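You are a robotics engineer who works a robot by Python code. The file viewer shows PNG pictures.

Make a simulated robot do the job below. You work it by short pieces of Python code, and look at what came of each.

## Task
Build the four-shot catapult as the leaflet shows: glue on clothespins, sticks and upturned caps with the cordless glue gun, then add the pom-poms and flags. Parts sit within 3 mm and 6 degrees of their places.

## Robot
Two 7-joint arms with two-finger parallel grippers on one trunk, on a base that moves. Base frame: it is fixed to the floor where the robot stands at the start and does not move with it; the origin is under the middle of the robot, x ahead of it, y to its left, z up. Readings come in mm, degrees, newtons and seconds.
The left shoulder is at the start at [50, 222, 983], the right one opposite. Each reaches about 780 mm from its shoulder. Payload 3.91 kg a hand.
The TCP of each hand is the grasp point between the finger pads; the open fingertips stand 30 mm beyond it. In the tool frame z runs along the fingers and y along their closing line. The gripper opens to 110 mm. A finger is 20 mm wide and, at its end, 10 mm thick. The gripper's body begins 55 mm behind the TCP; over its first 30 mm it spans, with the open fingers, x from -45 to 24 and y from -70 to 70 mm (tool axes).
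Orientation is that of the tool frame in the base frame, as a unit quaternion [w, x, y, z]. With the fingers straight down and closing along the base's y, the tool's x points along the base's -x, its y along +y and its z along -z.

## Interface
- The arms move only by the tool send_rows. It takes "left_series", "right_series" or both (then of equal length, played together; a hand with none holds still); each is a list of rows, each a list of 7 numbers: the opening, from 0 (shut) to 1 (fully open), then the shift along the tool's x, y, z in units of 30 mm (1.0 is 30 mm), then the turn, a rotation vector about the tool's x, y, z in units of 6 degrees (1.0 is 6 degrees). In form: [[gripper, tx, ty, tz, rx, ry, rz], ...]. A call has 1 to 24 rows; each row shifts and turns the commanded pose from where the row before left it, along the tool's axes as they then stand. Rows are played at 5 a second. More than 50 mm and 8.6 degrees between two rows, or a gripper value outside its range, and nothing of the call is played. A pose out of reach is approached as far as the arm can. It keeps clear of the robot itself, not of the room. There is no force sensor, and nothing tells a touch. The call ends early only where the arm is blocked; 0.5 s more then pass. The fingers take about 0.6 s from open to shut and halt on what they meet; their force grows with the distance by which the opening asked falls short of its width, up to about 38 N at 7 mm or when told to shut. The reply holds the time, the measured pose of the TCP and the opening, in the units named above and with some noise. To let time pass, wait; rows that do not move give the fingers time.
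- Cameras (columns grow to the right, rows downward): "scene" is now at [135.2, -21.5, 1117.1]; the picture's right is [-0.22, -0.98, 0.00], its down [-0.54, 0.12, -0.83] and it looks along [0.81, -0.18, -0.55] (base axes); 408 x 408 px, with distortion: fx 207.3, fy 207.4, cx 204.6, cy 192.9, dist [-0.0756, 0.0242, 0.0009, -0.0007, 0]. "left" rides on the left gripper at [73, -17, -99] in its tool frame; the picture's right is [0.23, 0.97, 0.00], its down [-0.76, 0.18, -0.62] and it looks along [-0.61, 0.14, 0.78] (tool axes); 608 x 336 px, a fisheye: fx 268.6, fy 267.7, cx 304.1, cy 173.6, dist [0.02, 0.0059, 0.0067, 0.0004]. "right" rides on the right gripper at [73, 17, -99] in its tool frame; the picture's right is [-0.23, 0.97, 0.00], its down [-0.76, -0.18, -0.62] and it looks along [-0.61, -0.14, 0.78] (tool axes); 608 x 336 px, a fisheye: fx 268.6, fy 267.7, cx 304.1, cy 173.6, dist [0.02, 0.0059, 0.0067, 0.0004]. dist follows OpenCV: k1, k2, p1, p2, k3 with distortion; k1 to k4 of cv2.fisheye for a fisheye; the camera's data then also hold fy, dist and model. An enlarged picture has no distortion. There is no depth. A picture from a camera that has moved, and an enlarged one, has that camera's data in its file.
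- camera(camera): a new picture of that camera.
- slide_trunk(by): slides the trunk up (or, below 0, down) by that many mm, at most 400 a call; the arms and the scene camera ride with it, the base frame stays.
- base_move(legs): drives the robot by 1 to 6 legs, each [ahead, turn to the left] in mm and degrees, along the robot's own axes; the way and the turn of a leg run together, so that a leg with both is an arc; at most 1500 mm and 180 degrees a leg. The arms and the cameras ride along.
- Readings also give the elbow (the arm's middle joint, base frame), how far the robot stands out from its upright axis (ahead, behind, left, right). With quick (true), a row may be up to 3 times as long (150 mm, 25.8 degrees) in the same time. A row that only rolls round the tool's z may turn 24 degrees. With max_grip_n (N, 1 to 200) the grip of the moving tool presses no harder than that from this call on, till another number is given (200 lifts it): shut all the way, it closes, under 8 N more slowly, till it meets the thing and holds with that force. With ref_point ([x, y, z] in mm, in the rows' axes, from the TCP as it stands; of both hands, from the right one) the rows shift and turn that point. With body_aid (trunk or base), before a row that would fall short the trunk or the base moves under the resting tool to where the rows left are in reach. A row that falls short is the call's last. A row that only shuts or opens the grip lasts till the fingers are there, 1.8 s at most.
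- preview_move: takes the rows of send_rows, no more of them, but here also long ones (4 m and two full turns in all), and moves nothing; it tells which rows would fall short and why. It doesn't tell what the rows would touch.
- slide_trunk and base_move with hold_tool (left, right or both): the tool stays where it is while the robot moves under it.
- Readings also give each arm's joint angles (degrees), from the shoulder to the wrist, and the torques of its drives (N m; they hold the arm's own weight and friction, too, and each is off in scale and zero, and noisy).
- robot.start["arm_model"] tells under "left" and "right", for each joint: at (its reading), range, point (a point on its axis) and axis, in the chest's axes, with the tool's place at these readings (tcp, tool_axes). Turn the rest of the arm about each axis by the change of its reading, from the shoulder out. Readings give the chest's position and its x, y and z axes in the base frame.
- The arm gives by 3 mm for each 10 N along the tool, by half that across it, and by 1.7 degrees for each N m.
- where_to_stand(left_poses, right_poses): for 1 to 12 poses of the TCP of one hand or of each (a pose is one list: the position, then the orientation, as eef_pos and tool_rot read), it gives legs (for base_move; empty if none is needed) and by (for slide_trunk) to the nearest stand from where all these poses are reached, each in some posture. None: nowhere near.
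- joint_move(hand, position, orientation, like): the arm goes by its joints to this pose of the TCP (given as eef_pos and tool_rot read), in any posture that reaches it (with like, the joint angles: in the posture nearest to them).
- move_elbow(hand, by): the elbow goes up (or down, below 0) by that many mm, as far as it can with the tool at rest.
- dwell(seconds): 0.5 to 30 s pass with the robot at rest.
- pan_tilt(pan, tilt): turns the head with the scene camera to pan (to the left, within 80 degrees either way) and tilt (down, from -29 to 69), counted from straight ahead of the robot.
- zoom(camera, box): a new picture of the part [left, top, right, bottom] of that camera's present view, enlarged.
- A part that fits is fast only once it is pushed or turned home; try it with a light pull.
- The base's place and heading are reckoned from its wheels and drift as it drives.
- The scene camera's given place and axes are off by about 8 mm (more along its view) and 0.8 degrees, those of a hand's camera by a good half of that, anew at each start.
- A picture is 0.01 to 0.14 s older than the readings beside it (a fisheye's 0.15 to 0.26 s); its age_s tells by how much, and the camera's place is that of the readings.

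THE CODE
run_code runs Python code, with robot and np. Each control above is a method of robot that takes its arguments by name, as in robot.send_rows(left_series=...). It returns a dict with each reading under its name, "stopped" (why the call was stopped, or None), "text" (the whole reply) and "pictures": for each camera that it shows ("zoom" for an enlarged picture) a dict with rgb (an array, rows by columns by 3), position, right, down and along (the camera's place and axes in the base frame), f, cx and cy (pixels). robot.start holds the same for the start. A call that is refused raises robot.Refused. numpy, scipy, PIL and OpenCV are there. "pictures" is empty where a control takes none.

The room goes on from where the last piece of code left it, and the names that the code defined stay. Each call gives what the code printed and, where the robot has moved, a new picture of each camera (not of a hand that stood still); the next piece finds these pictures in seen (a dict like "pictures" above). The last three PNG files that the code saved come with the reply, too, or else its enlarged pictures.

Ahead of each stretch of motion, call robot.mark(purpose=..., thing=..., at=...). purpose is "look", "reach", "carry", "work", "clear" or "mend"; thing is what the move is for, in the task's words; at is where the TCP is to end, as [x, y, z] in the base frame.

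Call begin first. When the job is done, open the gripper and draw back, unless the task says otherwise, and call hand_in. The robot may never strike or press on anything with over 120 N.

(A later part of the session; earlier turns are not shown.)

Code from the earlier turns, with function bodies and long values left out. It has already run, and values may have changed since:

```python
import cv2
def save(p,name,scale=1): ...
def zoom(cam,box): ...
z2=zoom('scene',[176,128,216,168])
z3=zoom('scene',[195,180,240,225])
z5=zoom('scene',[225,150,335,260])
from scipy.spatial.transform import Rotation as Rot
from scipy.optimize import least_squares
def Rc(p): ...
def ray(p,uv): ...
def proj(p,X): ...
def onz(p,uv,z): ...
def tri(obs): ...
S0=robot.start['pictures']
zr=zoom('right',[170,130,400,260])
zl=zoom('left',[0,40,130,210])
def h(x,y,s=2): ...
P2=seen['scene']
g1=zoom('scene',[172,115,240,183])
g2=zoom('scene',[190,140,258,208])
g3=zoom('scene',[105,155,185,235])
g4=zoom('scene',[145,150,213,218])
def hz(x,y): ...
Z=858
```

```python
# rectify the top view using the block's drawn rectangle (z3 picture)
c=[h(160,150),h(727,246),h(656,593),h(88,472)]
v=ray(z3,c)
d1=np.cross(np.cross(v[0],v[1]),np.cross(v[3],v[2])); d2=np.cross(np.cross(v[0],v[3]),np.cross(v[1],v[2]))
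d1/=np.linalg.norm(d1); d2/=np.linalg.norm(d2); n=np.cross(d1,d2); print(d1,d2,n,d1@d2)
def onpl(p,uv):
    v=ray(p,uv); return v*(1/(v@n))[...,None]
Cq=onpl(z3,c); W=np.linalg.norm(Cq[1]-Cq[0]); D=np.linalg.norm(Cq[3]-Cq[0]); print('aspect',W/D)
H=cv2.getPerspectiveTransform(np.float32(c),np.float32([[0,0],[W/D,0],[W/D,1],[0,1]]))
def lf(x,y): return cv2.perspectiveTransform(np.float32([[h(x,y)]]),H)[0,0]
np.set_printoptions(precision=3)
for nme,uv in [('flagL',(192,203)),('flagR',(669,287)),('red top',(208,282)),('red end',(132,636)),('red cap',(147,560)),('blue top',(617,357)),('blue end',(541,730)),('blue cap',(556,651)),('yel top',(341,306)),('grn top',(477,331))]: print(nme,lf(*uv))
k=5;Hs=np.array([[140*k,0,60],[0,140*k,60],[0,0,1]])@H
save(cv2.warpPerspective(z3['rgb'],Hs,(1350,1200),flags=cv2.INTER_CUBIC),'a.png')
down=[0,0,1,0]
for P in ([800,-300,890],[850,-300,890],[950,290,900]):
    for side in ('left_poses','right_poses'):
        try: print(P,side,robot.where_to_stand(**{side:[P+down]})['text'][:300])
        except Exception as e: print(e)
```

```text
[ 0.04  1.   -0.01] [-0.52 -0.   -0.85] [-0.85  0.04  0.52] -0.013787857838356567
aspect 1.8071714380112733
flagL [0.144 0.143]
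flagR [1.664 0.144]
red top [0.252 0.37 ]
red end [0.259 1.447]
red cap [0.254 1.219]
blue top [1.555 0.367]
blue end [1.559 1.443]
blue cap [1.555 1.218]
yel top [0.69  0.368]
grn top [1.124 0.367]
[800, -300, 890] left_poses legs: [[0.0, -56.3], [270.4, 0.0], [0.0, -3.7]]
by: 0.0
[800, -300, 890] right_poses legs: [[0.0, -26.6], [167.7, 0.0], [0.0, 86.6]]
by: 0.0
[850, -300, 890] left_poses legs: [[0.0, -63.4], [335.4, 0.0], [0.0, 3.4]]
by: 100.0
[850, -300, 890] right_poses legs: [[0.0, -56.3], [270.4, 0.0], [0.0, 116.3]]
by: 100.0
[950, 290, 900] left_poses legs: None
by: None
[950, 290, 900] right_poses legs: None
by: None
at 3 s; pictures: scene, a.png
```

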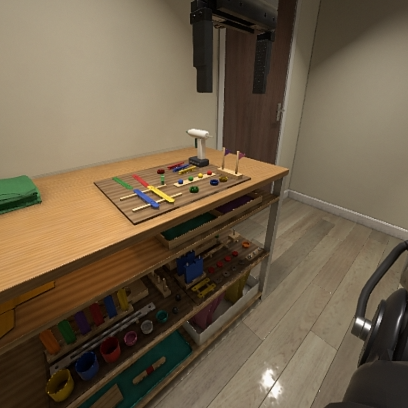

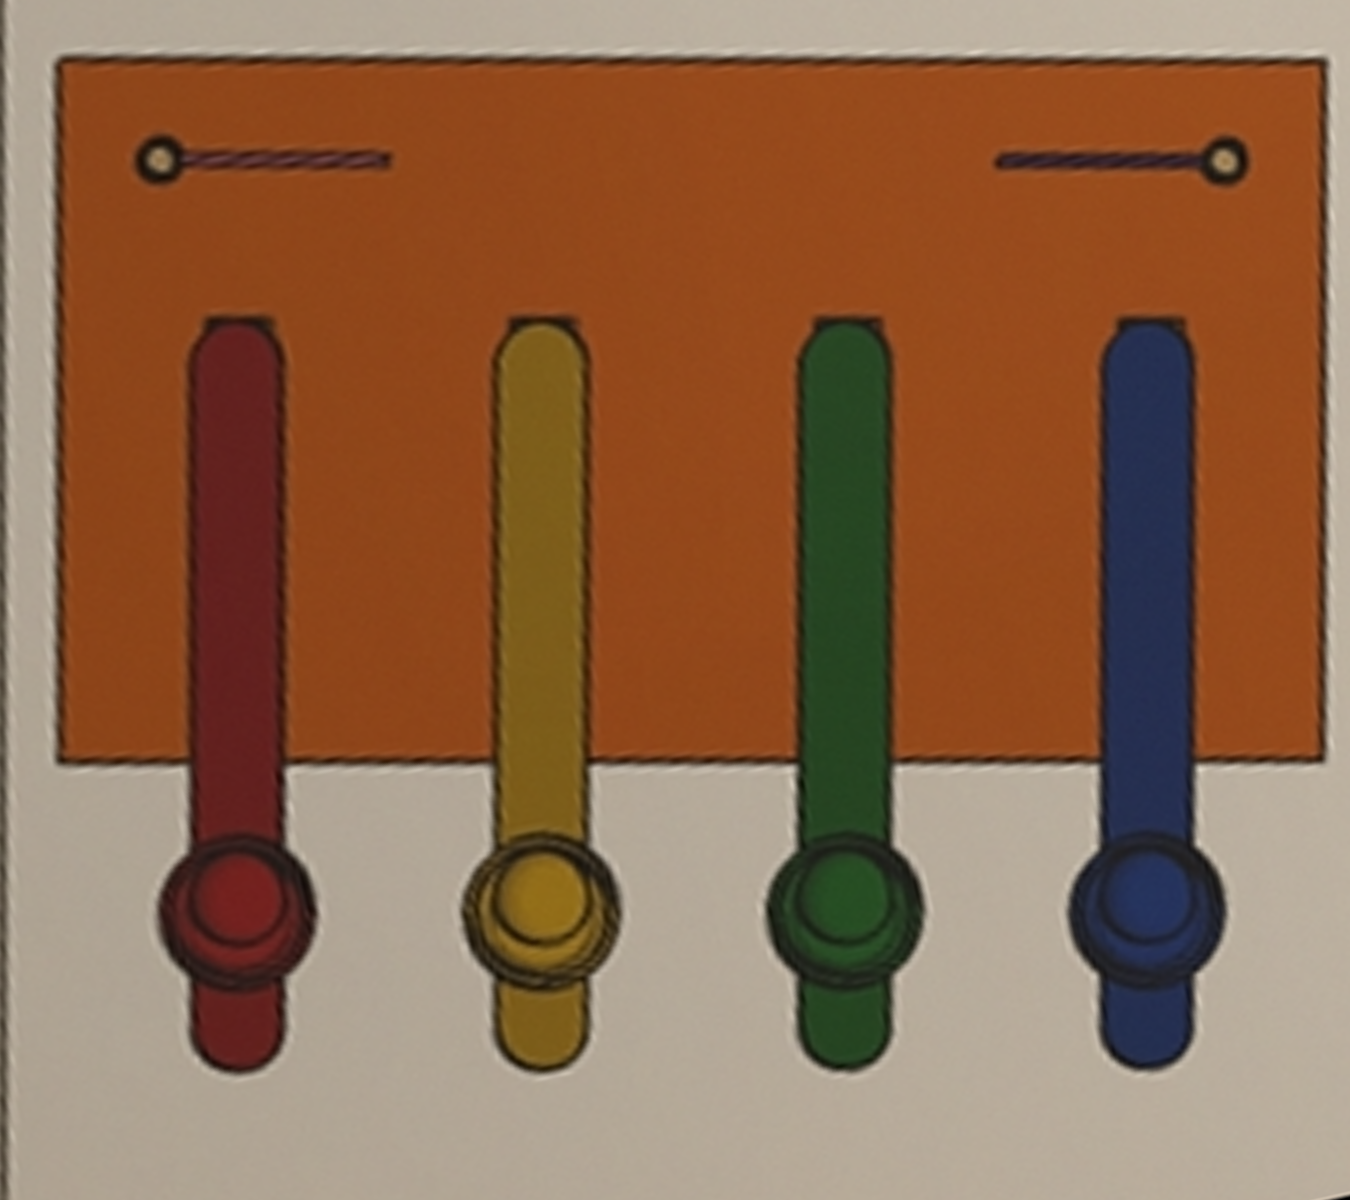

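```python
np.set_printoptions(precision=1)
zb=zoom('right',[490,110,608,270]); save(zb,'a.png',2)
print('floor pts',onz(P2,[(290,197),(400,238),(262,298)],0))
print('table corner',onz(P2,[(289,170),(222,147),(0,295)],850))
zl2=zoom('left',[300,90,560,330])
print(onz(zl2,[(67,113),(16,247),(404,193),(464,160)],850))
```

```text
floor pts [[ 1105.5 -2400.1     0. ]
 [   -4.6 -2365.9     0. ]
 [  520.   -916.6     0. ]]
table corner [[ 492.1 -893.3  850. ]
 [ 983.5 -994.5  850. ]
 [ 495.6   31.6  850. ]]
[[571.7 158.9 850. ]
 [762.2 154.3 850. ]
 [577.7 566.5 850. ]
 [526.7 591.5 850. ]]
at 3 s; pictures: a.png
```

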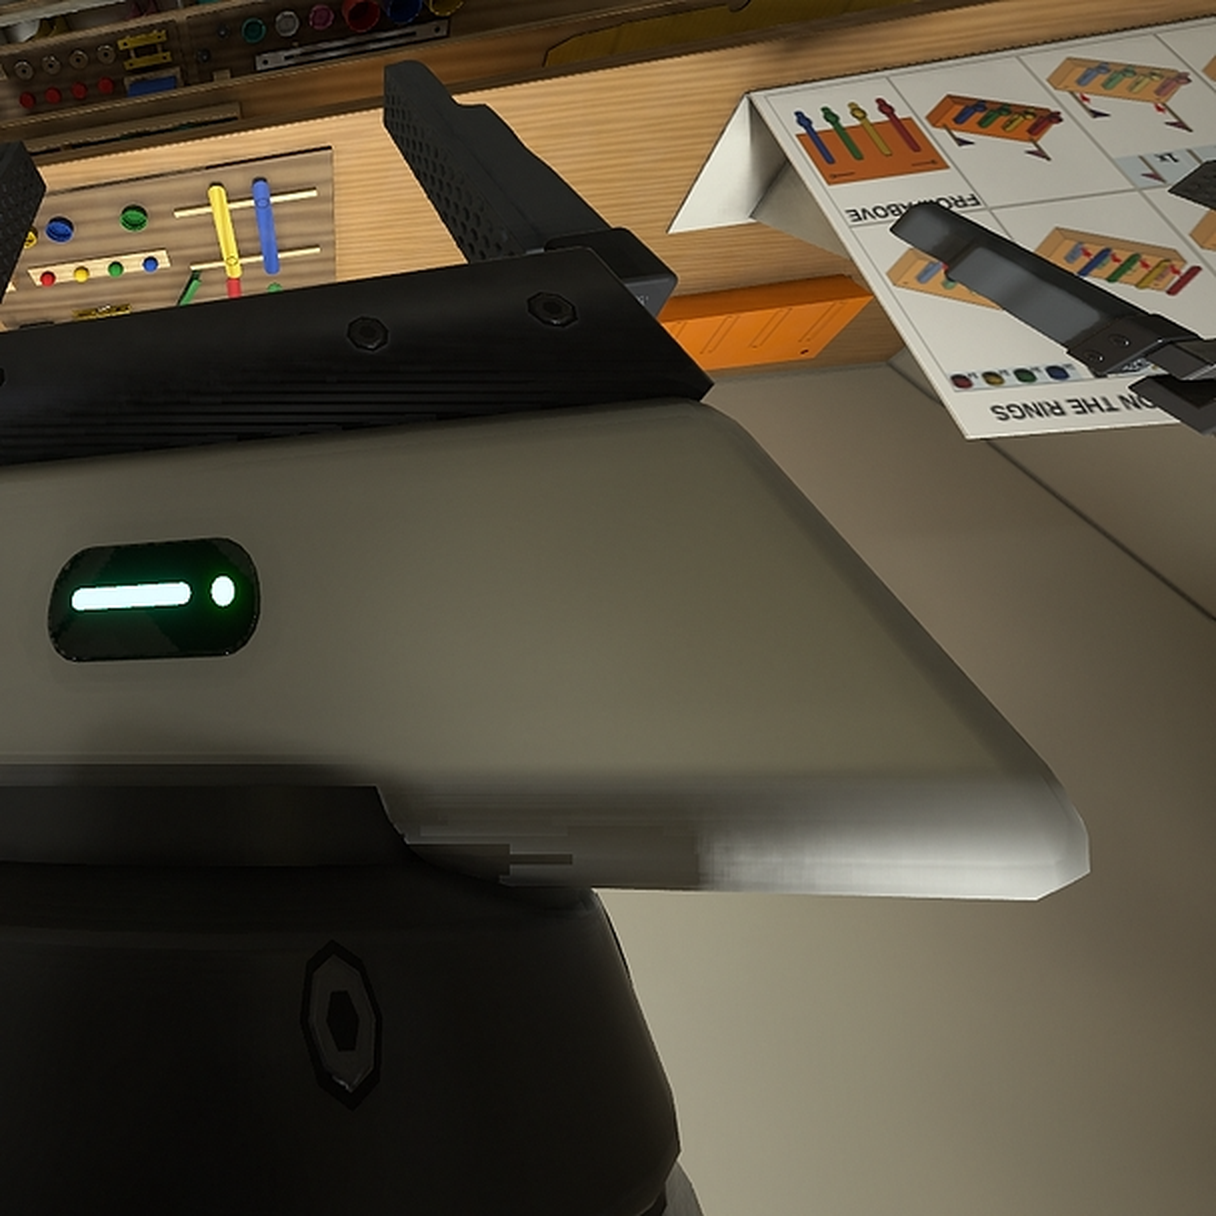

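```python
for n,uv,z in [('leaf FR',(750,93),850),('leaf BR',(668,232),850),('blk FL bot',(849,275),850),('blk FL top',(873,294),885),('blk BL top',(815,359),885),('blk front bot',(672,297),850),('blk front top',(662,322),885),('hole',(805,351),885),('wall corner',(888,363),850),('wall',(716,378),850),('strut',(754,216),850)]:
    print(n,onz(zb,h(*uv),z))
print('leaf top R',tri([(zb,h(968,438)),(z2 if False else P2,(0,0))]) if False else '')
Z1=robot.start['pictures']['scene']
print(tri([(zb,h(968,438)),(Z1,(66,68))]))
print(tri([(zb,h(750,93)),(Z1,(83,198))]))
print(tri([(zb,h(668,232)),(Z1,(99,165))]))
```

```text
leaf FR [579.5 159.5 850. ]
leaf BR [764.  151.5 850. ]
blk FL bot [902.1 409.  850. ]
blk FL top [895.1 398.5 885. ]
blk BL top [1042.6  408.7  885. ]
blk front bot [898.9 202.  850. ]
blk front top [898.1 165.4 885. ]
hole [1016.6  383.9  885. ]
wall corner [1153.6  592.4  850. ]
wall [1140.9  349.   850. ]
strut [758.5 239.4 850. ]
leaf top R 
(array([ 745.4,  174.4, 1104.1]), array([3.5, 3.5]))
(array([590.1, 175.2, 837.6]), array([1.2, 1.2]))
(array([791.7, 177.6, 829.7]), array([2.4, 2.4]))
at 3 s; pictures: none, as the robot has not moved
```

```python
AM=robot.start['arm_model']
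def rotm(ax,a):
    ax=np.array(ax,float); ax=ax/np.linalg.norm(ax)
    K=np.array([[0,-ax[2],ax[1]],[ax[2],0,-ax[0]],[-ax[1],ax[0],0]])
    return np.eye(3)+np.sin(a)*K+(1-np.cos(a))*K@K
def Rz(d): return rotm([0,0,1],np.radians(d))
def Ry(d): return rotm([0,1,0],np.radians(d))
def Rx(d): return rotm([1,0,0],np.radians(d))
R0=np.diag([-1.,1,-1])
def q2R(q): return Rot.from_quat([q[1],q[2],q[3],q[0]]).as_matrix()
def R2q(R):
    q=Rot.from_matrix(R).as_quat(); return [float(q[3]),float(q[0]),float(q[1]),float(q[2])]
def fk(hand,q):
    m=AM[hand]; R=np.eye(3); t=np.zeros(3); pts=[];axs=[]
    for i in range(7):
        p=np.array(m['point'][i]); a=np.array(m['axis'][i])
        pts.append(R@p+t); axs.append(R@a)
        Ri=rotm(a,np.radians(q[i]-m['at'][i]))
        t=t+R@(p-Ri@p); R=R@Ri
    return R@np.array(m['tcp'])+t, R@np.array(m['tool_axes']).T, np.array(pts), np.array(axs)
def chest(st): # st=(x,y,heading,z)
    return np.array([st[0],st[1],st[3]]),Rz(st[2])
def ik(hand,P,R,st,q0=None,n=12,elb=None,seed=0):
    c,C=chest(st); Pl=C.T@(np.array(P,float)-c); Rl=C.T@R
    rg=np.array(AM[hand]['range']); lo,hi=rg[:,0]+1,rg[:,1]-1; mid=(lo+hi)/2; sp=(hi-lo)/2
    rng=np.random.default_rng(seed); out=[]
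    def f(q):
        p,Rq,pts,_=fk(hand,q)
        e=[p-Pl,Rot.from_matrix(Rq@Rl.T).as_rotvec()*200]
        e.append(0.3*((q-mid)/sp)**3 if q0 is None else 0.005*(q-q0)+0.2*((q-mid)/sp)**5)
        return np.concatenate(e)
    for k in range(n if q0 is None else 1):
        s=np.clip(q0,lo+.01,hi-.01) if q0 is not None else rng.uniform(lo,hi)
        so=least_squares(f,s,bounds=(lo,hi),max_nfev=60)
        er=np.linalg.norm(so.fun[:6])
        if er<2 or q0 is not None:
            if not any(np.abs(so.x-o[0]).max()<25 for o in out):
                pts=fk(hand,so.x)[2]@C.T+c
                out.append((so.x,er,pts[3],pts[5]))
    return out
for hand in ('left','right'):
    p,R,pts,ax=fk(hand,np.zeros(7)); print(hand,p,'\n',R,'\n',pts,'\n',ax)
pv=robot.preview_move(left_series=[[1,0,0,1,0,0,0]]*3); print(pv)
for hand,P,R,st in [('right',[650,-100,895],R0,(177,-220,25,1080)),('right',[805,-375,890],R0,(177,-220,25,1080)),('right',[805,-375,890],Rz(180)@R0,(177,-220,25,1080)),('right',[815,-555,895],Rz(90)@R0,(177,-220,25,1080)),('right',[815,-555,895],Rz(-90)@R0,(177,-220,25,1080))]:
    print(hand,P)
    for o in ik(hand,P,R,st): print('   ',o[0],round(o[1],1),o[2])
```

```text
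left [  49.8  222.1 -775.5] 
 [[-1.  0. -0.]
 [ 0.  1. -0.]
 [ 0. -0. -1.]] 
 [[  50.   157.8    0. ]
 [  50.   222.2    0. ]
 [  50.   222.2  -89.3]
 [  70.   222.1 -297.6]
 [  49.9  222.1 -389.8]
 [  50.   222.1 -585.5]
 [  49.8  222.1 -640.5]] 
 [[ 0. -1.  0.]
 [ 1.  0. -0.]
 [ 0.  0.  1.]
 [ 0. -1.  0.]
 [ 0.  0.  1.]
 [-0. -1.  0.]
 [ 0.  0.  1.]]
right [  49.9 -222.  -775.7] 
 [[-1.  0.  0.]
 [ 0.  1.  0.]
 [-0.  0. -1.]] 
 [[  50.  -157.8    0. ]
 [  50.  -222.2    0. ]
 [  49.9 -222.2  -89.3]
 [  69.9 -222.1 -297.6]
 [  50.  -222.1 -389.8]
 [  49.9 -222.1 -585.7]
 [  49.9 -222.1 -640.7]] 
 [[ 0. -1.  0.]
 [-1.  0.  0.]
 [ 0.  0. -1.]
 [-0. -1. -0.]
 [ 0.  0. -1.]
 [-0. -1. -0.]
 [ 0.  0. -1.]]
{'stopped': None, 'text': 'every row is in reach', 'every row is in reach': '', 'pictures': {}}
right [650, -100, 895]
    [ 102.4   24.7 -106.5   88.   101.8  -79.4   85.6] 0.0 [ 609.  -381.5 1134.1]
    [  99.3   25.4 -102.2   88.   -81.2   82.2  -93.8] 0.0 [ 611.3 -383.9 1120.8]
    [  78.8   24.6  -73.3   88.    79.2 -101.5   85.8] 0.0 [ 609.9 -380.8 1031.4]
right [805, -375, 890]
    [ 112.    -7.7  125.5   74.8 -121.9  -67.5  -28.6] 0.0 [ 559.8 -260.5 1180.6]
    [  73.3   56.7  -63.5   74.8 -102.2   99.4 -139.9] 0.0 [ 574.4 -543.4 1037.1]
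    [  63.7   52.8  -46.6   74.8   68.5 -106.1   38. ] 0.0 [ 573.8 -531.9 1007.3]
    [  94.3   58.7  -96.6   74.9  -87.1   87.7 -139. ] 0.0 [ 574.7 -548.8 1090.4]
right [805, -375, 890]
    [ 107.2   56.5 -117.3   74.9  -77.4   80.3   40. ] 0.0 [ 574.4 -543.  1124.1]
    [-55.9 133.6  29.7  74.8 -56.3  66.5  33.9] 0.0 [ 572.7 -510.8 1184.7]
    [  61.4   51.3  -42.1   74.8 -114.5  108.    37.1] 0.0 [ 573.6 -527.4  998.8]
    [ 99.3 -13.6 104.5  74.8  78.   80.7 -34.2] 0.0 [ 558.3 -231.2 1122.4]
    [  63.6   52.7  -46.3   74.8   68.3 -106.2 -142.1] 0.0 [ 573.8 -531.7 1006.8]
    [118.   -2.5 136.6  74.8  45.3  61.1 -23. ] 0.0 [ 561.2 -286.7 1206.9]
right [815, -555, 895]
    [ 101.7   72.3 -106.1   62.2  -84.5   87.3  104.2] 0.0 [ 531.1 -606.5 1096.6]
    [ 113.    18.3  123.5   62.2 -131.2  -68.5 -130.5] 0.0 [ 597.7 -389.4 1178.3]
    [-50.3 117.3  23.7  62.2 -59.8  73.4  99.7] 0.0 [ 537.2 -585.1 1157.5]
    [  54.6   65.1  -30.7   62.1 -115.7  105.6  101. ] 0.0 [ 536.9 -590.4 1015.9]
    [100.2  12.8 103.8  62.1  73.5  80.7  42.6] 0.0 [ 607.9 -358.  1125.8]
    [  55.1   65.4  -31.7   62.1   64.9 -105.2  -78.9] 0.0 [ 536.7 -591.2 1017.4]
    [ 84.8  72.6 -81.3  62.1  86.9 -92.6 -75.7] 0.0 [ 531.2 -606.9 1073.2]
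right [815, -555, 895]
    [ 104.7   72.  -110.6   62.2  -82.9   86.3  -75.9] 0.0 [ 531.2 -605.9 1101. ]
    [  52.1   63.   -24.5   62.1 -120.   107.7  -80.2] 0.0 [ 538.7 -585.  1006.8]
    [ 117.5   21.5  131.    62.2   38.2   64.7 -126.1] 0.0 [ 591.9 -407.4 1193.6]
    [  98.6   12.5  101.5   62.2 -103.7  -82.3   42.1] 0.0 [ 608.6 -355.9 1118.9]
    [ 74.9  71.8 -66.6  62.2 -98.4  95.8 -76. ] 0.0 [ 531.9 -605.2 1058.8]
    [-46.2 132.   -5.4  62.2 -30.   62.5 -92. ] 0.0 [ 552.  -535.7 1202.6]
    [ 100.5   12.9  104.4   62.1   72.9   80.4 -137.3] 0.0 [ 607.8 -358.5 1127.4]
at 3 s; pictures: scene
```

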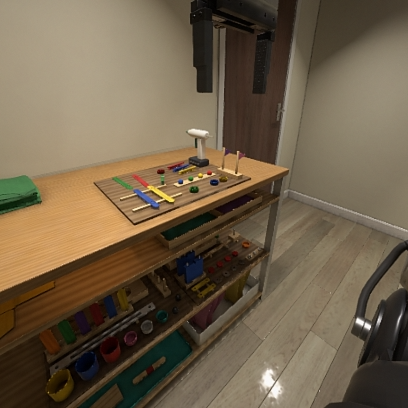

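```python
za=zoom('left',[60,0,396,336]); save(za,'a.png',1.5)
zc=zoom('right',[180,0,516,336]); save(zc,'b.png',1.5)
zd=zoom('left',[100,0,260,60]); save(zd,'c.png',1.5)
```

```text
at 3 s; pictures: a.png, b.png, c.png
```

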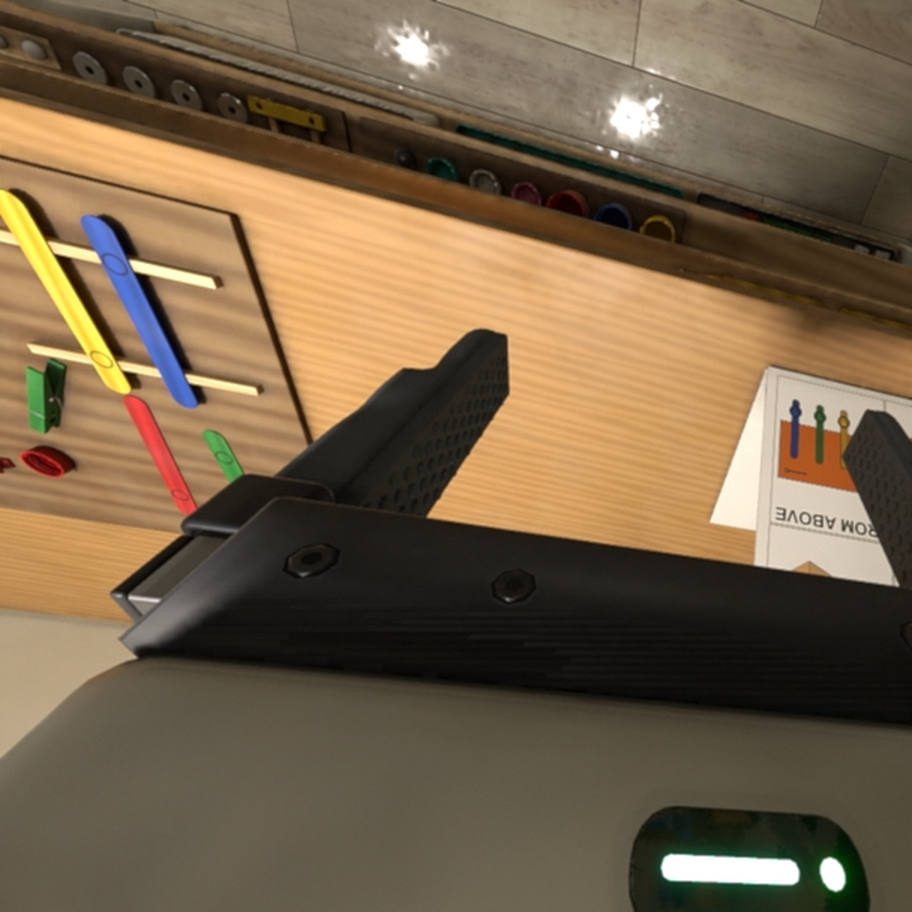

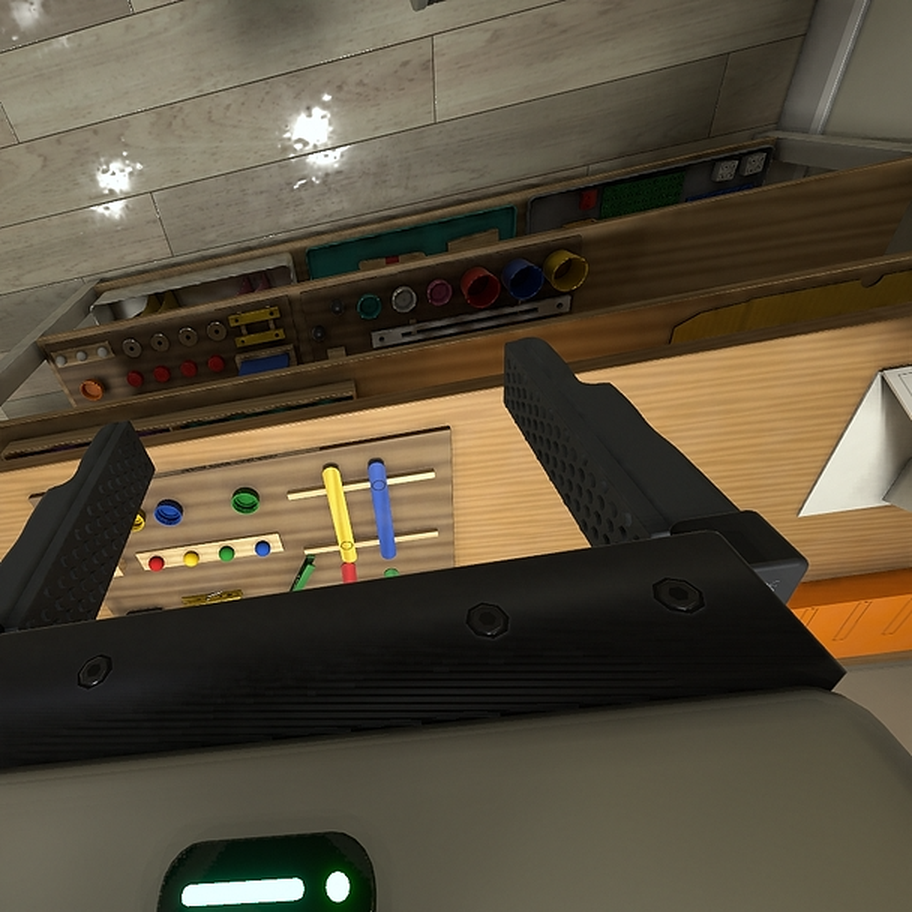

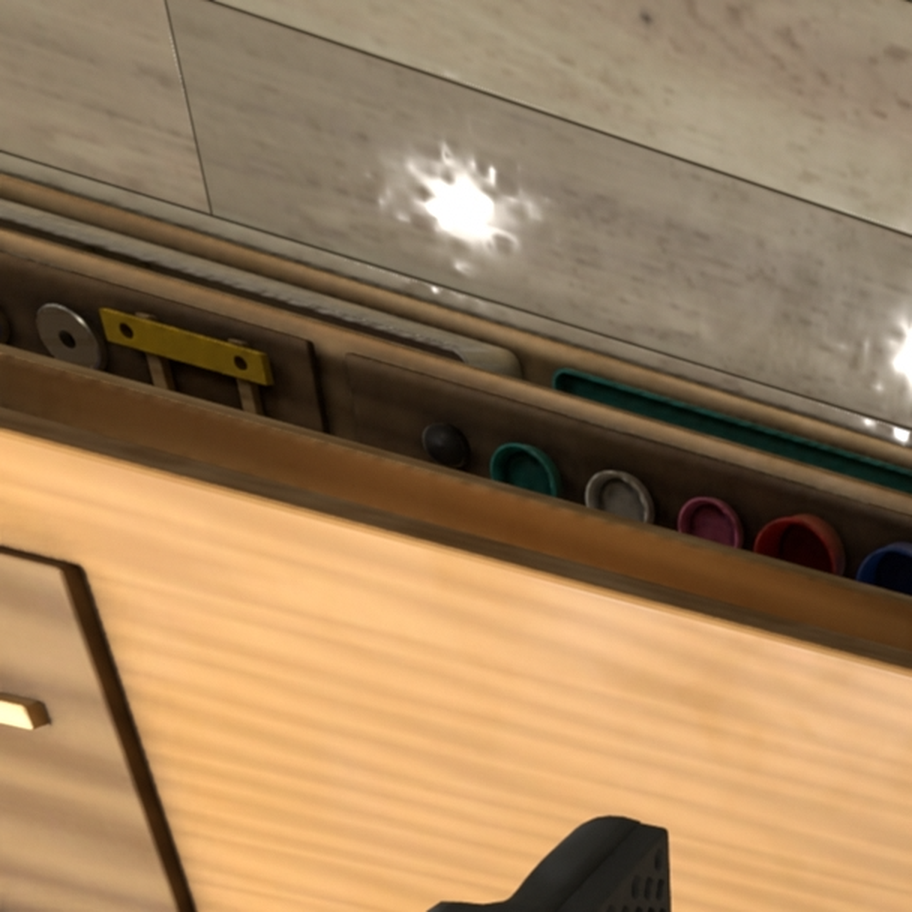

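```python
def endof(legs,s=(2.3,0.5,0.2)):
    x,y,t=s
    for d,a in legs:
        if abs(a)<1e-6: c=d
        else: c=d*np.sin(np.radians(a)/2)/(np.radians(a)/2)
        x+=c*np.cos(np.radians(t+a/2)); y+=c*np.sin(np.radians(t+a/2)); t+=a
    return np.array([x,y,t])
qd=R2q(Rz(180)@R0)
for X in (700,740,770,800,830,860):
    r=robot.where_to_stand(left_poses=[[X,20,900]+qd],right_poses=[[X,-420,900]+qd])
    print(X,r.get('legs'),r.get('by'),endof(r['legs']) if r.get('legs') is not None else None)
for X in (880,900,930,960):
    r=robot.where_to_stand(left_poses=[[X,-200,900]+qd])
    print(X,r.get('legs'),r.get('by'),endof(r['legs']) if r.get('legs') is not None else None)
print('table edge by hand cams',onz(zr,[h(1216,256),h(330,408)],850), onz(zl,[h(0,585),h(1216,905)],850))
print('knee',onz(zl,h(990,350),300),onz(zl,h(990,350),400),onz(zl,h(990,350),500),'shadow',onz(zl,h(1040,425),0))
```

```text
700 [[0.0, -45.0], [212.1, 0.0], [0.0, 45.0]] 100.0 [ 152.8 -149.     0.2]
740 [[0.0, -45.0], [212.1, 0.0], [0.0, 45.0]] 100.0 [ 152.8 -149.     0.2]
770 None None None
800 None None None
830 None None None
860 None None None
880 [[0.0, -56.3], [270.4, 0.0], [0.0, -3.7]] 100.0 [ 153.1 -223.9  -59.8]
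900 [[0.0, -56.3], [270.4, 0.0], [0.0, -3.7]] 100.0 [ 153.1 -223.9  -59.8]
930 None None None
960 None None None
table edge by hand cams [[ 515.5 -187.2  850. ]
 [ 505.  -527.7  850. ]] [[ 508.6 -472.5  850. ]
 [ 519.1  167.2  850. ]]
knee [ 181.1 -110.   300. ] [208.2 -90.7 400. ] [235.3 -71.5 500. ] shadow [148.6 -89.9   0. ]
at 3 s; pictures: scene
```

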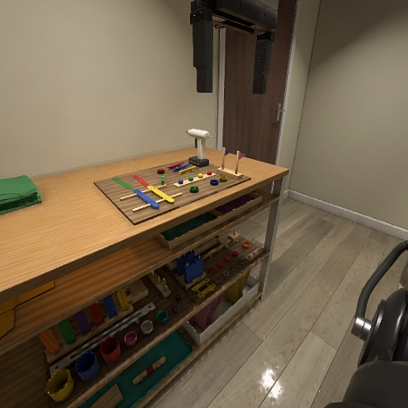

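```python
ST={}
def upd(r):
    for k,v in r.items():
        if k not in ('pictures','text'): ST[k]=v
    return r
def stand(): return (*ST['robot x, y, heading'],ST['chest position'][2])
def pose(hand): return np.array(ST[hand+'_eef_pos'],float),q2R(ST[hand+'_tool_rot'])
def brief(r=None):
    print('t',ST['time'],'stopped',ST['stopped'],'base',ST['robot x, y, heading'],'chest',ST['chest position'])
    for hd in ('left','right'):
        p,R=pose(hd); print(hd,p,'z',np.round(R[:,2],3).tolist(),'x',np.round(R[:,0],3).tolist(),'gap',ST[hd+'_finger_gap'],'q',ST[hd+'_joint angles'],'elbow',ST[hd+'_elbow'])
robot.mark(purpose='reach',thing='orange block',at=[500,-540,1205])
upd(robot.slide_trunk(by=100))
upd(robot.base_move(legs=[[0,-20.5],[237,-39.7]]))
brief(); print(ST['stands out'])
upd(robot.pan_tilt(pan=76,tilt=27))
```

```text
t 8.6 stopped None base [174.0, -154.6, -60.6] chest [174.3, -150.2, 1082.4]
left [ 489.9 -545.8 1205. ] z [-0.003, -0.001, -1.0] x [-0.494, 0.87, 0.001] gap 110.2 q [128.1, 4.0, -99.4, 38.3, -60.2, 115.4, -142.0] elbow [511.3, -290.0, 1263.1]
right [  50.9 -598.  1267.6] z [0.0, 0.0, -1.0] x [-0.495, 0.869, 0.0] gap 110.2 q [-4.3, 141.7, 32.7, 78.2, -38.2, 115.2, -161.4] elbow [-128.9, -419.8, 1320.1]
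[547.0, 293.0, 293.0, 469.0]
at 11 s; pictures: scene, right, left
```

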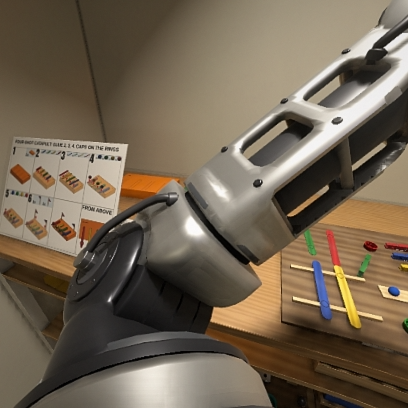

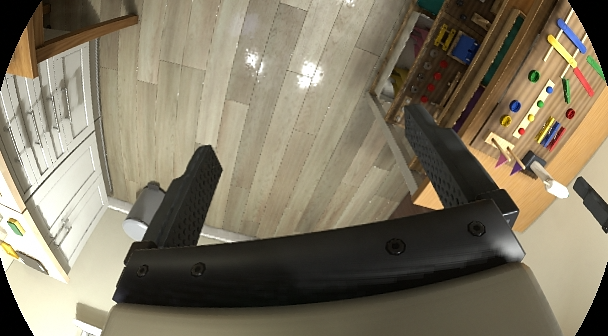

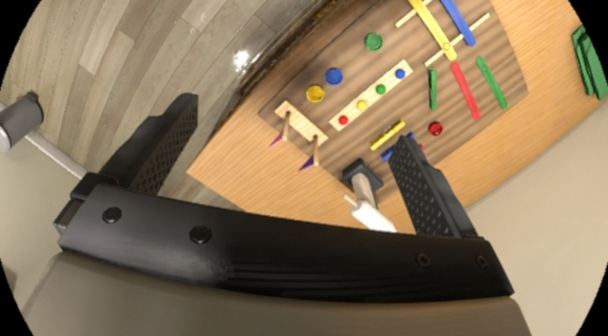

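```python
A1=zoom('left',[540,10,608,120]); save(A1,'a.png',1.5)
A2=zoom('left',[320,130,420,240]); 
A3=zoom('right',[490,120,590,220]); save(np.hstack([A2['rgb'],A3['rgb']]),'b.png',1.5)
A4=zoom('scene',[95,140,195,240]); save(A4,'c.png',2)
A5=zoom('left',[260,0,520,200]); A6=zoom('right',[480,10,608,180])
```

```text
at 11 s; pictures: a.png, b.png, c.png
```

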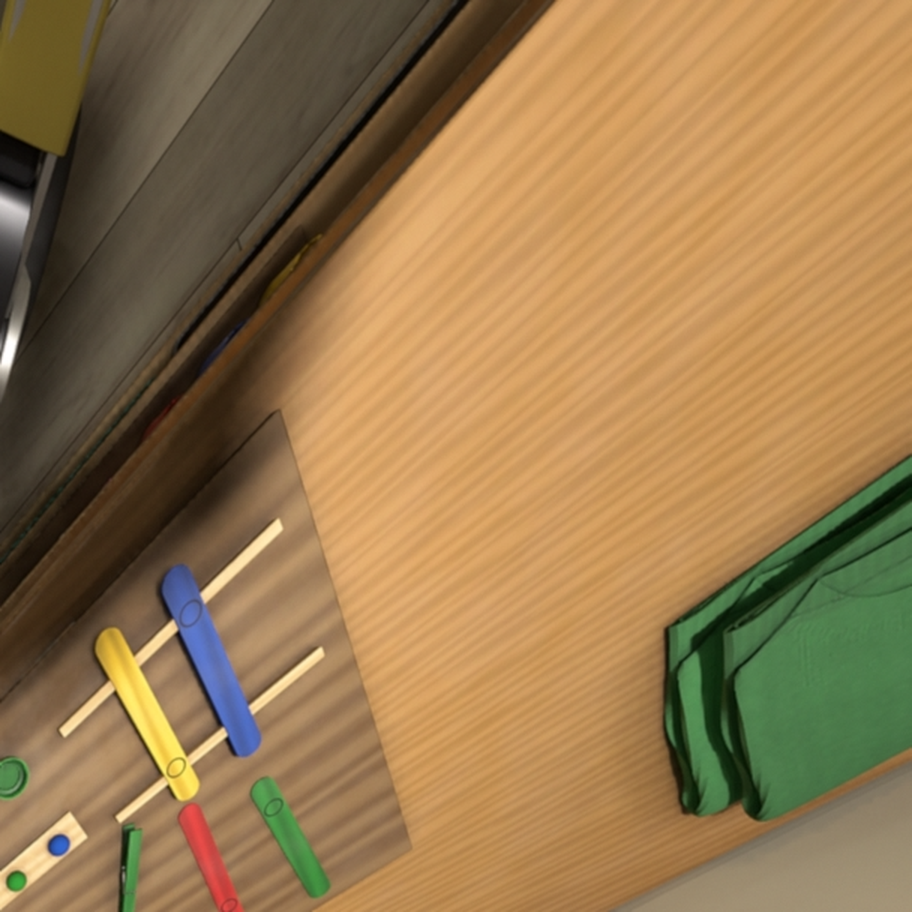

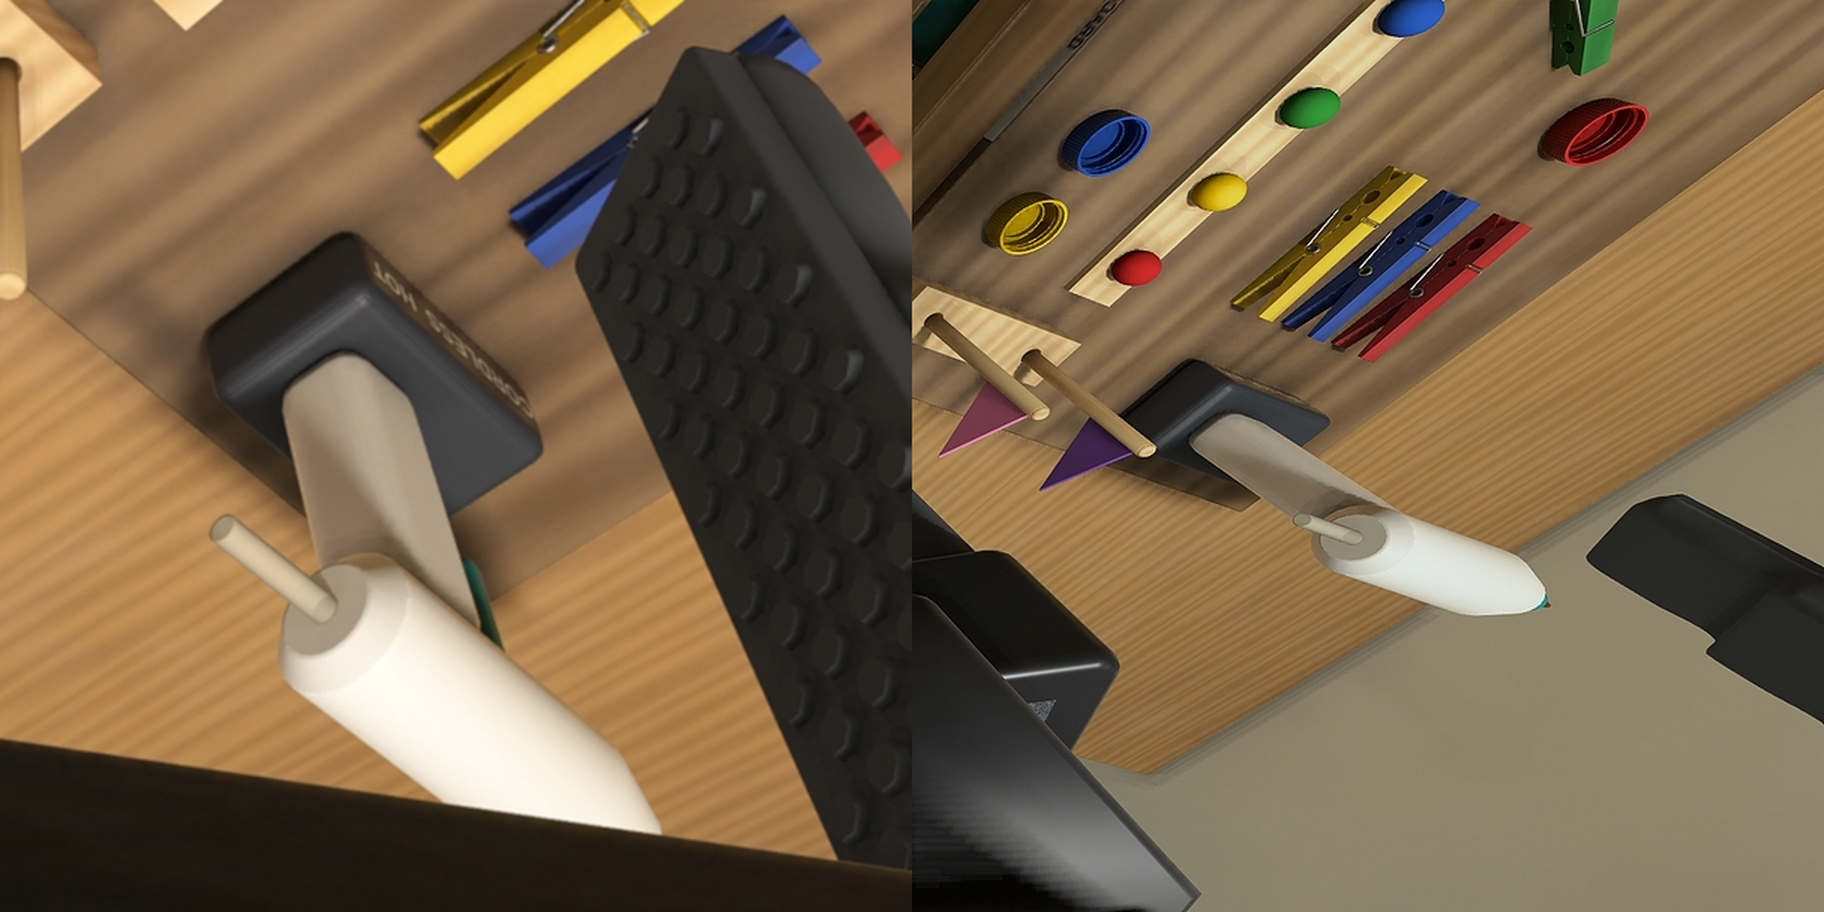

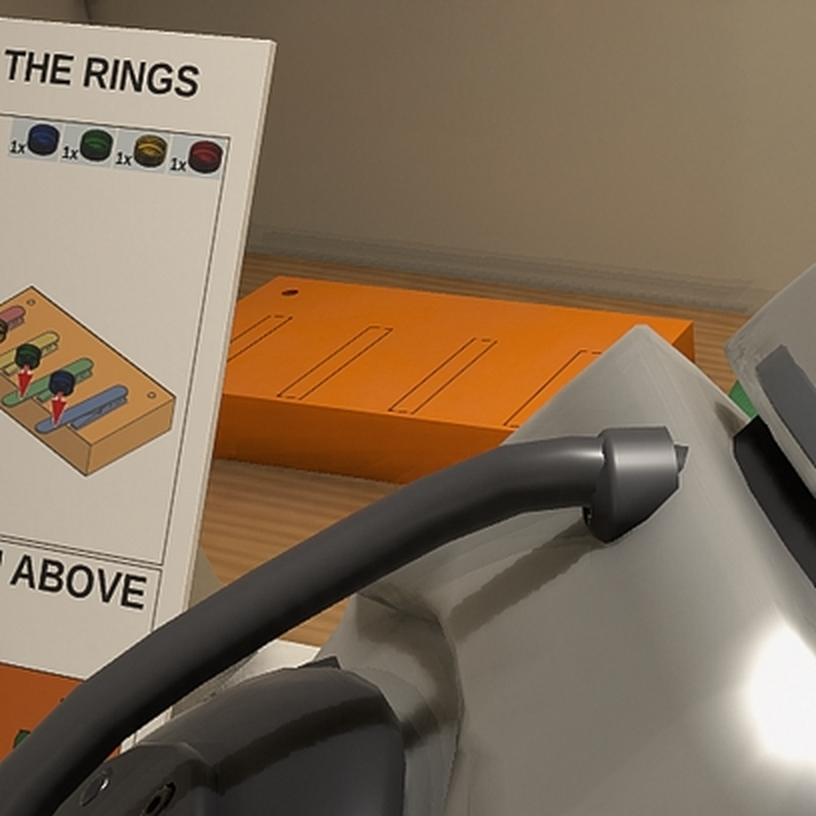

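```python
def g(x,y,s=1.5,w=912): return h(x-w if x>=w else x,y,s)
for n,uv,z in [('cloth FR',(666,628),856),('cloth BR',(690,812),856),('cloth front',(912,457),856),('cloth top BR',(760,820),895),('wall',(620,910),850),('board FL',(279,410),858),('board BL',(411,848),858),('edge',(520,38),850),('edge2',(10,625),850),('bluering',(190,612),868),('yelring',(176,768),868),('grnring',(274,807),860)]:
    print(n,onz(A1,g(*uv),z))
for n,a,b in [('stick end',(222,526),(1301,521)),('barrel back',(312,606),(1348,535)),('flag top',(9,284),(1148,450)),('ypin tail top',(446,166),(1267,317)),('bpin tail top',(536,257),(1316,338))]:
    print(n,tri([(A2,g(*a)),(A3,g(*b))]))
print('nozzle',tri([(g1,h(164,205)),(A3,g(1551,606))]))
print('stick end',tri([(g1,h(488,268)),(A3,g(1301,521)),(A2,g(222,526))]))
for n,uv in [('BL',(274,278)),('BR',(692,322)),('hole',(289,292))]: print(n,onz(A4,h(*uv),885))
```

```text
cloth FR [840.3 -95.2 856. ]
cloth BR [1027.2  -86.4  856. ]
cloth front [ 432.7 -364.2  856. ]
cloth top BR [1025.3  -83.7  895. ]
wall [1114.2 -129.7  850. ]
board FL [ 537.  -244.5  858. ]
board BL [ 884.5 -257.7  858. ]
edge [ 506.5 -126.1  850. ]
edge2 [ 500.2 -406.2  850. ]
bluering [ 581.6 -323.   868. ]
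yelring [ 664.3 -372.9  868. ]
grnring [ 757.4 -328.3  860. ]
stick end (array([ 691.1, -667. ,  986.1]), array([3.8, 3.8]))
barrel back (array([ 723.2, -668.4,  986. ]), array([2.6, 2.6]))
flag top (array([ 629.2, -666.7,  955. ]), array([3.1, 3.1]))
ypin tail top (array([ 727.4, -607.4,  874.7]), array([3.5, 3.5]))
bpin tail top (array([ 768.5, -609.9,  872.5]), array([3.6, 3.6]))
nozzle (array([ 925.3, -682.2,  972.5]), array([8.6, 8.6]))
stick end (array([ 708.9, -666.8,  978.9]), array([15.7,  6.9, 11.7]))
BL [1026.4  404.4  885. ]
BR [1030.8  156.4  885. ]
hole [1010.6  384.4  885. ]
at 11 s; pictures: none, as the robot has not moved
```

```python
def Rtool(az,tilt,cam='up'):
    # fingers lean by tilt from straight down toward azimuth az; camera on the far/top side ('up') or the near side
    R=Rz(180)@R0 if cam=='up' else R0
    return Rz(az)@Ry(-tilt)@R
st=stand(); print(st)
tests=[('hover',[925,110,990],Rtool(90,20)),('clothL',[925,125,890],Rtool(90,12)),('clothEnd',[925,10,890],Rtool(90,12)),('press',[958,200,910],Rtool(70,38)),('press2',[850,130,910],Rtool(35,38)),('pressEnd',[650,-140,910],Rtool(70,38)),('clothR',[925,-230,890],Rtool(90,12)),
('gun',[775,-667,940],Rtool(-90,65))]
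for n,P,R in tests:
    print(n,R[:,2],R[:,0])
    for o in ik('left',P,R,st,n=10): print('   ',o[0],round(o[1],1),o[2],o[3])
```

```text
(174.2, -154.9, -60.6, 1082.4)
hover [ 0.   0.3 -0.9] [0.  0.9 0.3]
    [ 115.7   94.6  -85.9   45.2 -134.5  110.3   89.9] 0.0 [ 650.    60.8 1081.8] [ 924.9   45.  1168.5]
    [ 115.8   50.4   86.    45.1 -129.4  -78.7 -123.8] 0.0 [ 679.8 -107.  1159.8] [ 925.1   45.  1168.5]
    [ -28.    84.8   65.6   45.2 -143.1  112.5   87.3] 0.0 [ 653.5   54.2 1070.5] [ 924.9   45.  1168.5]
    [111.7  50.5  82.7  45.2  57.4  80.9  54.5] 0.0 [ 682.3 -110.3 1149.1] [ 924.9   44.9 1168.5]
    [ -53.2  129.6  -85.2   45.1 -147.9  -74.  -118.3] 0.0 [ 672.2  -93.  1185.5] [ 925.1   45.  1168.5]
    [ -16.    84.2   56.7   45.1   33.4 -113.2  -93.9] 0.0 [ 655.1   50.7 1066.5] [ 925.1   45.  1168.5]
    [ 21.2 107.  -37.7  45.1  92.3 -93.  -83.3] 0.0 [ 637.2   63.  1158.4] [ 925.1   44.9 1168.5]
clothL [ 0.   0.2 -1. ] [0.  1.  0.2]
    [ 104.    58.8   99.5   42.2 -120.8  -74.  -126. ] 0.0 [ 688.8  -76.2 1112.4] [ 925.1   85.5 1075.8]
    [ -35.8   77.5   62.4   42.3 -128.4   99.2   89.1] 0.0 [ 638.9   72.6 1038.6] [ 924.9   85.5 1075.8]
    [96.3 58.2 95.4 42.3 70.3 77.8 52.1] 0.0 [ 690.2  -81.4 1096.1] [ 924.9   85.4 1075.8]
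    [ -55.5  118.5  -70.2   42.2 -151.6  -66.5 -117.7] 0.0 [ 680.6  -50.  1147.9] [ 925.1   85.5 1075.8]
    [ -20.3   75.5   58.2   42.2   40.2 -102.2  -94. ] 0.0 [ 642.    63.1 1024.2] [ 925.1   85.4 1075.8]
clothEnd [ 0.   0.2 -1. ] [0.  1.  0.2]
    [ 103.5   40.9  103.    55.8 -121.7  -71.9 -120. ] 0.0 [ 676.7 -167.1 1127.8] [ 925.1  -29.5 1075.8]
    [ -28.3   82.    40.8   55.9 -114.1  100.3  109.7] 0.0 [ 650.5   56.4 1049.9] [ 924.9  -29.5 1075.8]
    [93.7 39.7 94.7 55.9 73.6 79.  56.7] 0.0 [ 677.2 -176.7 1095. ] [ 924.9  -29.6 1075.8]
    [ -58.5  134.2  -62.2   55.8 -153.2  -62.2 -108.5] 0.0 [ 672.8 -127.4 1176.4] [ 925.1  -29.5 1075.8]
    [   2.6   72.7   32.3   55.8   42.5 -109.6  -77.4] 0.0 [ 652.6   33.8 1004.7] [ 925.1  -29.6 1075.8]
    [  8.3 101.7 -33.3  55.9 102.7 -81.  -68.4] 0.0 [ 652.8   46.6 1133.8] [ 925.1  -29.6 1075.8]
press [ 0.2  0.6 -0.8] [0.3 0.7 0.6]
    [ 46.1  59.1  75.1  45.3 122.3  76.5  37.6] 0.0 [673.4 -47.7 991.7] [ 917.9   90.  1059.6]
    [ 101.2   58.3  101.6   45.2 -133.4  -47.9 -139.3] 0.0 [ 689.5  -80.2 1105.7] [ 918.1   90.1 1059.7]
    [  72.2   57.1   87.4   45.2  -90.7  -62.7 -146.5] 0.0 [ 687.3  -82.1 1039. ] [ 918.1   90.1 1059.7]
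    [  5.4 106.5 -61.9  45.3 -76.   57.3  83.6] 0.0 [ 646.8   50.5 1150.6] [ 917.8   90.1 1059.7]
    [72.7 57.  87.7 45.3 88.7 62.4 33.4] 0.0 [ 687.5  -82.8 1040. ] [ 917.9   90.  1059.6]
    [ 139.2  105.  -115.9   45.2   30.1  -84.9 -108.6] 0.0 [ 630.9   82.2 1031.4] [ 918.1   90.  1059.7]
    [ -23.9   72.5   60.9   45.2   17.5  -87.1 -113.6] 0.0 [ 634.1   70.5 1011.9] [ 918.1   90.  1059.7]
    [ 152.    67.4  118.6   45.2  140.3  -46.4 -105.1] 0.0 [ 664.3    1.3 1164.8] [ 918.1   90.  1059.7]
press2 [ 0.5  0.4 -0.8] [0.6 0.5 0.6]
    [ -46.9   42.1   81.1  103.7 -148.8   93.3   48.9] 0.0 [505.6 145.8 938.2] [ 754.    63.  1059.7]
    [ 44.7 133.7 -87.  103.7  67.5 -43.7 -88.8] 0.0 [ 526.1  139.6 1219. ] [ 754.2   62.8 1059.7]
    [112.8  34.7  97.3 103.7 111.4  40.8 -60.9] 0.0 [ 660.2 -186.5 1170.6] [ 754.1   62.8 1059.6]
pressEnd [ 0.2  0.6 -0.8] [0.3 0.7 0.6]
    [ 35.2 -18.8  39.7 132.8  91.1 109.5  36.9] 0.0 [ 406.5 -285.1  857.8] [ 609.8 -250.  1059.6]
    [ 130.9  -22.   136.7  132.7 -163.   -29.   -90.1] 1.2 [ 415.3 -331.3 1255.4] [ 611.  -249.1 1059.8]
    [  34.9  -18.4   39.4  132.7  -88.7 -110.  -143.1] 0.0 [ 407.9 -283.5  856.5] [ 610.1 -249.9 1059.7]
clothR [ 0.   0.2 -1. ] [0.  1.  0.2]
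    [ 103.5   60.1 -122.2   41.2  -79.4   89.4  129. ] 0.0 [ 688.8 -106.9 1109.9] [ 924.9 -269.5 1075.9]
    [  98.7   23.4  111.2   41.  -126.3  -80.6  -88.3] 0.0 [ 639.7 -252.7 1115.6] [ 925.1 -269.6 1075.8]
    [-63.8 130.6  11.4  41.2 -43.   77.6 122.6] 0.0 [ 677.8 -140.9 1151.7] [ 924.9 -269.5 1075.9]
    [  74.5   60.1  -57.2   41.2 -119.4  104.   126.6] 0.0 [ 688.3 -106.3 1049.3] [ 924.9 -269.5 1075.8]
    [92.9 21.9 98.1 41.2 69.3 85.6 88.9] 0.0 [ 636.9 -259.8 1093.1] [ 924.9 -269.5 1075.8]
    [  74.    59.8  -55.8   41.    59.7 -104.2  -53.6] 0.0 [ 688.1 -107.2 1048. ] [ 925.1 -269.6 1075.8]
    [ 85.4  61.9 -82.   41.   76.3 -98.5 -51.3] 0.0 [ 690.2 -101.9 1072.5] [ 925.1 -269.6 1075.8]
gun [ 0.  -0.9 -0.4] [-0.  -0.4  0.9]
    [  94.1   32.1 -120.4   42.1   -2.4   24.   -72.1] 0.0 [ 645.7 -246.5 1090.8] [ 774.9 -494.8 1020.2]
    [  63.6    7.    21.    42.1 -145.1   62.   -56.2] 0.0 [ 563.7 -305.1  968.1] [ 774.9 -494.7 1020.2]
    [ 70.1  30.5 -50.7  42.1 -84.7  39.1 -42.6] 0.0 [ 636.4 -242.  1004.4] [ 775.  -494.7 1020.2]
    [ 86.9  -6.5  99.4  42.1 151.2  63.5 -87.6] 0.0 [ 525.7 -355.4 1062.9] [ 774.9 -494.8 1020.2]
at 11 s; pictures: none, as the robot has not moved
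```

```python
from scipy.interpolate import PchipInterpolator
CMD={}; GRIP={'left':1.0,'right':1.0}
def sync(hand=None):
    for hd in ([hand] if hand else ['left','right']): CMD[hd]=pose(hd)
sync()
def rv(R): return Rot.from_matrix(R).as_rotvec()
def rm(v): return Rot.from_rotvec(v).as_matrix()
def plan(hand,keys,v=42,w=8.0,n=None,ease=0.25,start=None,nmin=2):
    """keys: list of (P,R,grip); None keeps the last. returns sampled (P,R,g) with smooth speed"""
    P,R=start[:2] if start else CMD[hand]; G=start[2] if start else GRIP[hand]
    Ps=[np.array(P,float)];Rs=[R];Gs=[G];cs=[0.]
    for k in keys:
        k=list(k)+[None]*(3-len(k))
        p=Ps[-1] if k[0] is None else np.array(k[0],float); r=Rs[-1] if k[1] is None else k[1]; gg=Gs[-1] if k[2] is None else k[2]
        c=max(np.linalg.norm(p-Ps[-1])/v,np.degrees(np.linalg.norm(rv(Rs[-1].T@r)))/w,0.3)
        Ps.append(p);Rs.append(r);Gs.append(gg);cs.append(cs[-1]+c)
    cs=np.array(cs); fp=PchipInterpolator(cs,np.array(Ps)) if len(cs)>2 else (lambda s:Ps[0]+(Ps[1]-Ps[0])*s/cs[1])
    def at(s):
        i=min(max(np.searchsorted(cs,s,side='right')-1,0),len(cs)-2); u=(s-cs[i])/(cs[i+1]-cs[i])
        return np.array(fp(s)),Rs[i]@rm(u*rv(Rs[i].T@Rs[i+1])),Gs[i]+u*(Gs[i+1]-Gs[i])
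    N=n or max(nmin,int(np.ceil(cs[-1]))+1)
    while True:
        k=np.arange(N)+.5; ramp=min(2.5,N/2); sp=np.minimum(1,np.minimum(k,N-k)/ramp+0.1)
        s=np.cumsum(sp)/sp.sum()*cs[-1]; out=[at(x) for x in s]
        pr=[(Ps[0],Rs[0],0)]+out
        ok=all(np.linalg.norm(b[0]-a[0])<=min(49,v*1.15) and np.degrees(np.linalg.norm(rv(a[1].T@b[1])))<=min(8.5,w*1.1) for a,b in zip(pr,pr[1:]))
        if ok: return out
        N+=1
def torows(start,seq):
    P,R=start; rows=[]
    for p,r,gg in seq:
        rows.append([float(np.clip(gg,0,1))]+(R.T@(p-P)/30).tolist()+(np.degrees(rv(R.T@r))/6).tolist()); P,R=p,r
    return rows
def play(left=None,right=None,**kw):
    seqs={k:list(s) for k,s in (('left',left),('right',right)) if s}
    N=max(len(s) for s in seqs.values())
    for k,s in seqs.items(): s+= [s[-1]]*(N-len(s))
    nch=int(np.ceil(N/24)); sz=int(np.ceil(N/nch))
    for i in range(0,N,sz):
        args={k+'_series':torows(CMD[k],s[i:i+sz]) for k,s in seqs.items()}
        r=upd(robot.send_rows(**args,**kw))
        for k,s in seqs.items():
            e=s[i:i+sz][-1]; CMD[k]=(e[0],e[1]); GRIP[k]=e[2]
        if r['stopped']:
            print('STOPPED',r['stopped']); 
            for k in seqs: sync(k)
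            break
    for k in seqs:
        p,R=pose(k); print(k,'t',ST['time'],'at',p,'err',p-CMD[k][0],'rot err',np.round(np.degrees(rv(R@CMD[k][1].T)),1),'gap',ST[k+'_finger_gap'],'q',ST[k+'_joint angles'],'elb',ST[k+'_elbow'])
    return r
def pre(left=None,right=None):
    for k,s in (('left',left),('right',right)):
        if s:
            st=int(np.ceil(len(s)/24)); ss=s[st-1::st] if len(s)%st==0 else s[st-1::st]+[s[-1]]
            print(k,len(s),'rows:',robot.preview_move(**{k+'_series':torows(CMD[k],ss[-24:])})['text'])
def hold(hand,n,g=None): return [(CMD[hand][0],CMD[hand][1],GRIP[hand] if g is None else g)]*n
def mark(p,t,at): robot.mark(purpose=p,thing=t,at=[float(round(x,1)) for x in at])
sq=plan('left',[([720,-230,1120],Rtool(15,5,'dn')),([900,50,1020],Rtool(85,15,'dn'))])
pre(left=sq)
```

```text
left 20 rows: left hand would fall short: row 11, 12, 13, 14, 15 (row 11: joint 1, 6 at its end (1 is at the shoulder); short by 18.0 mm and 4.0 degrees; another posture of the arm reaches the last pose; with body_aid the robot looks for a place from which the rows are in reach)
at 11 s; pictures: scene
```

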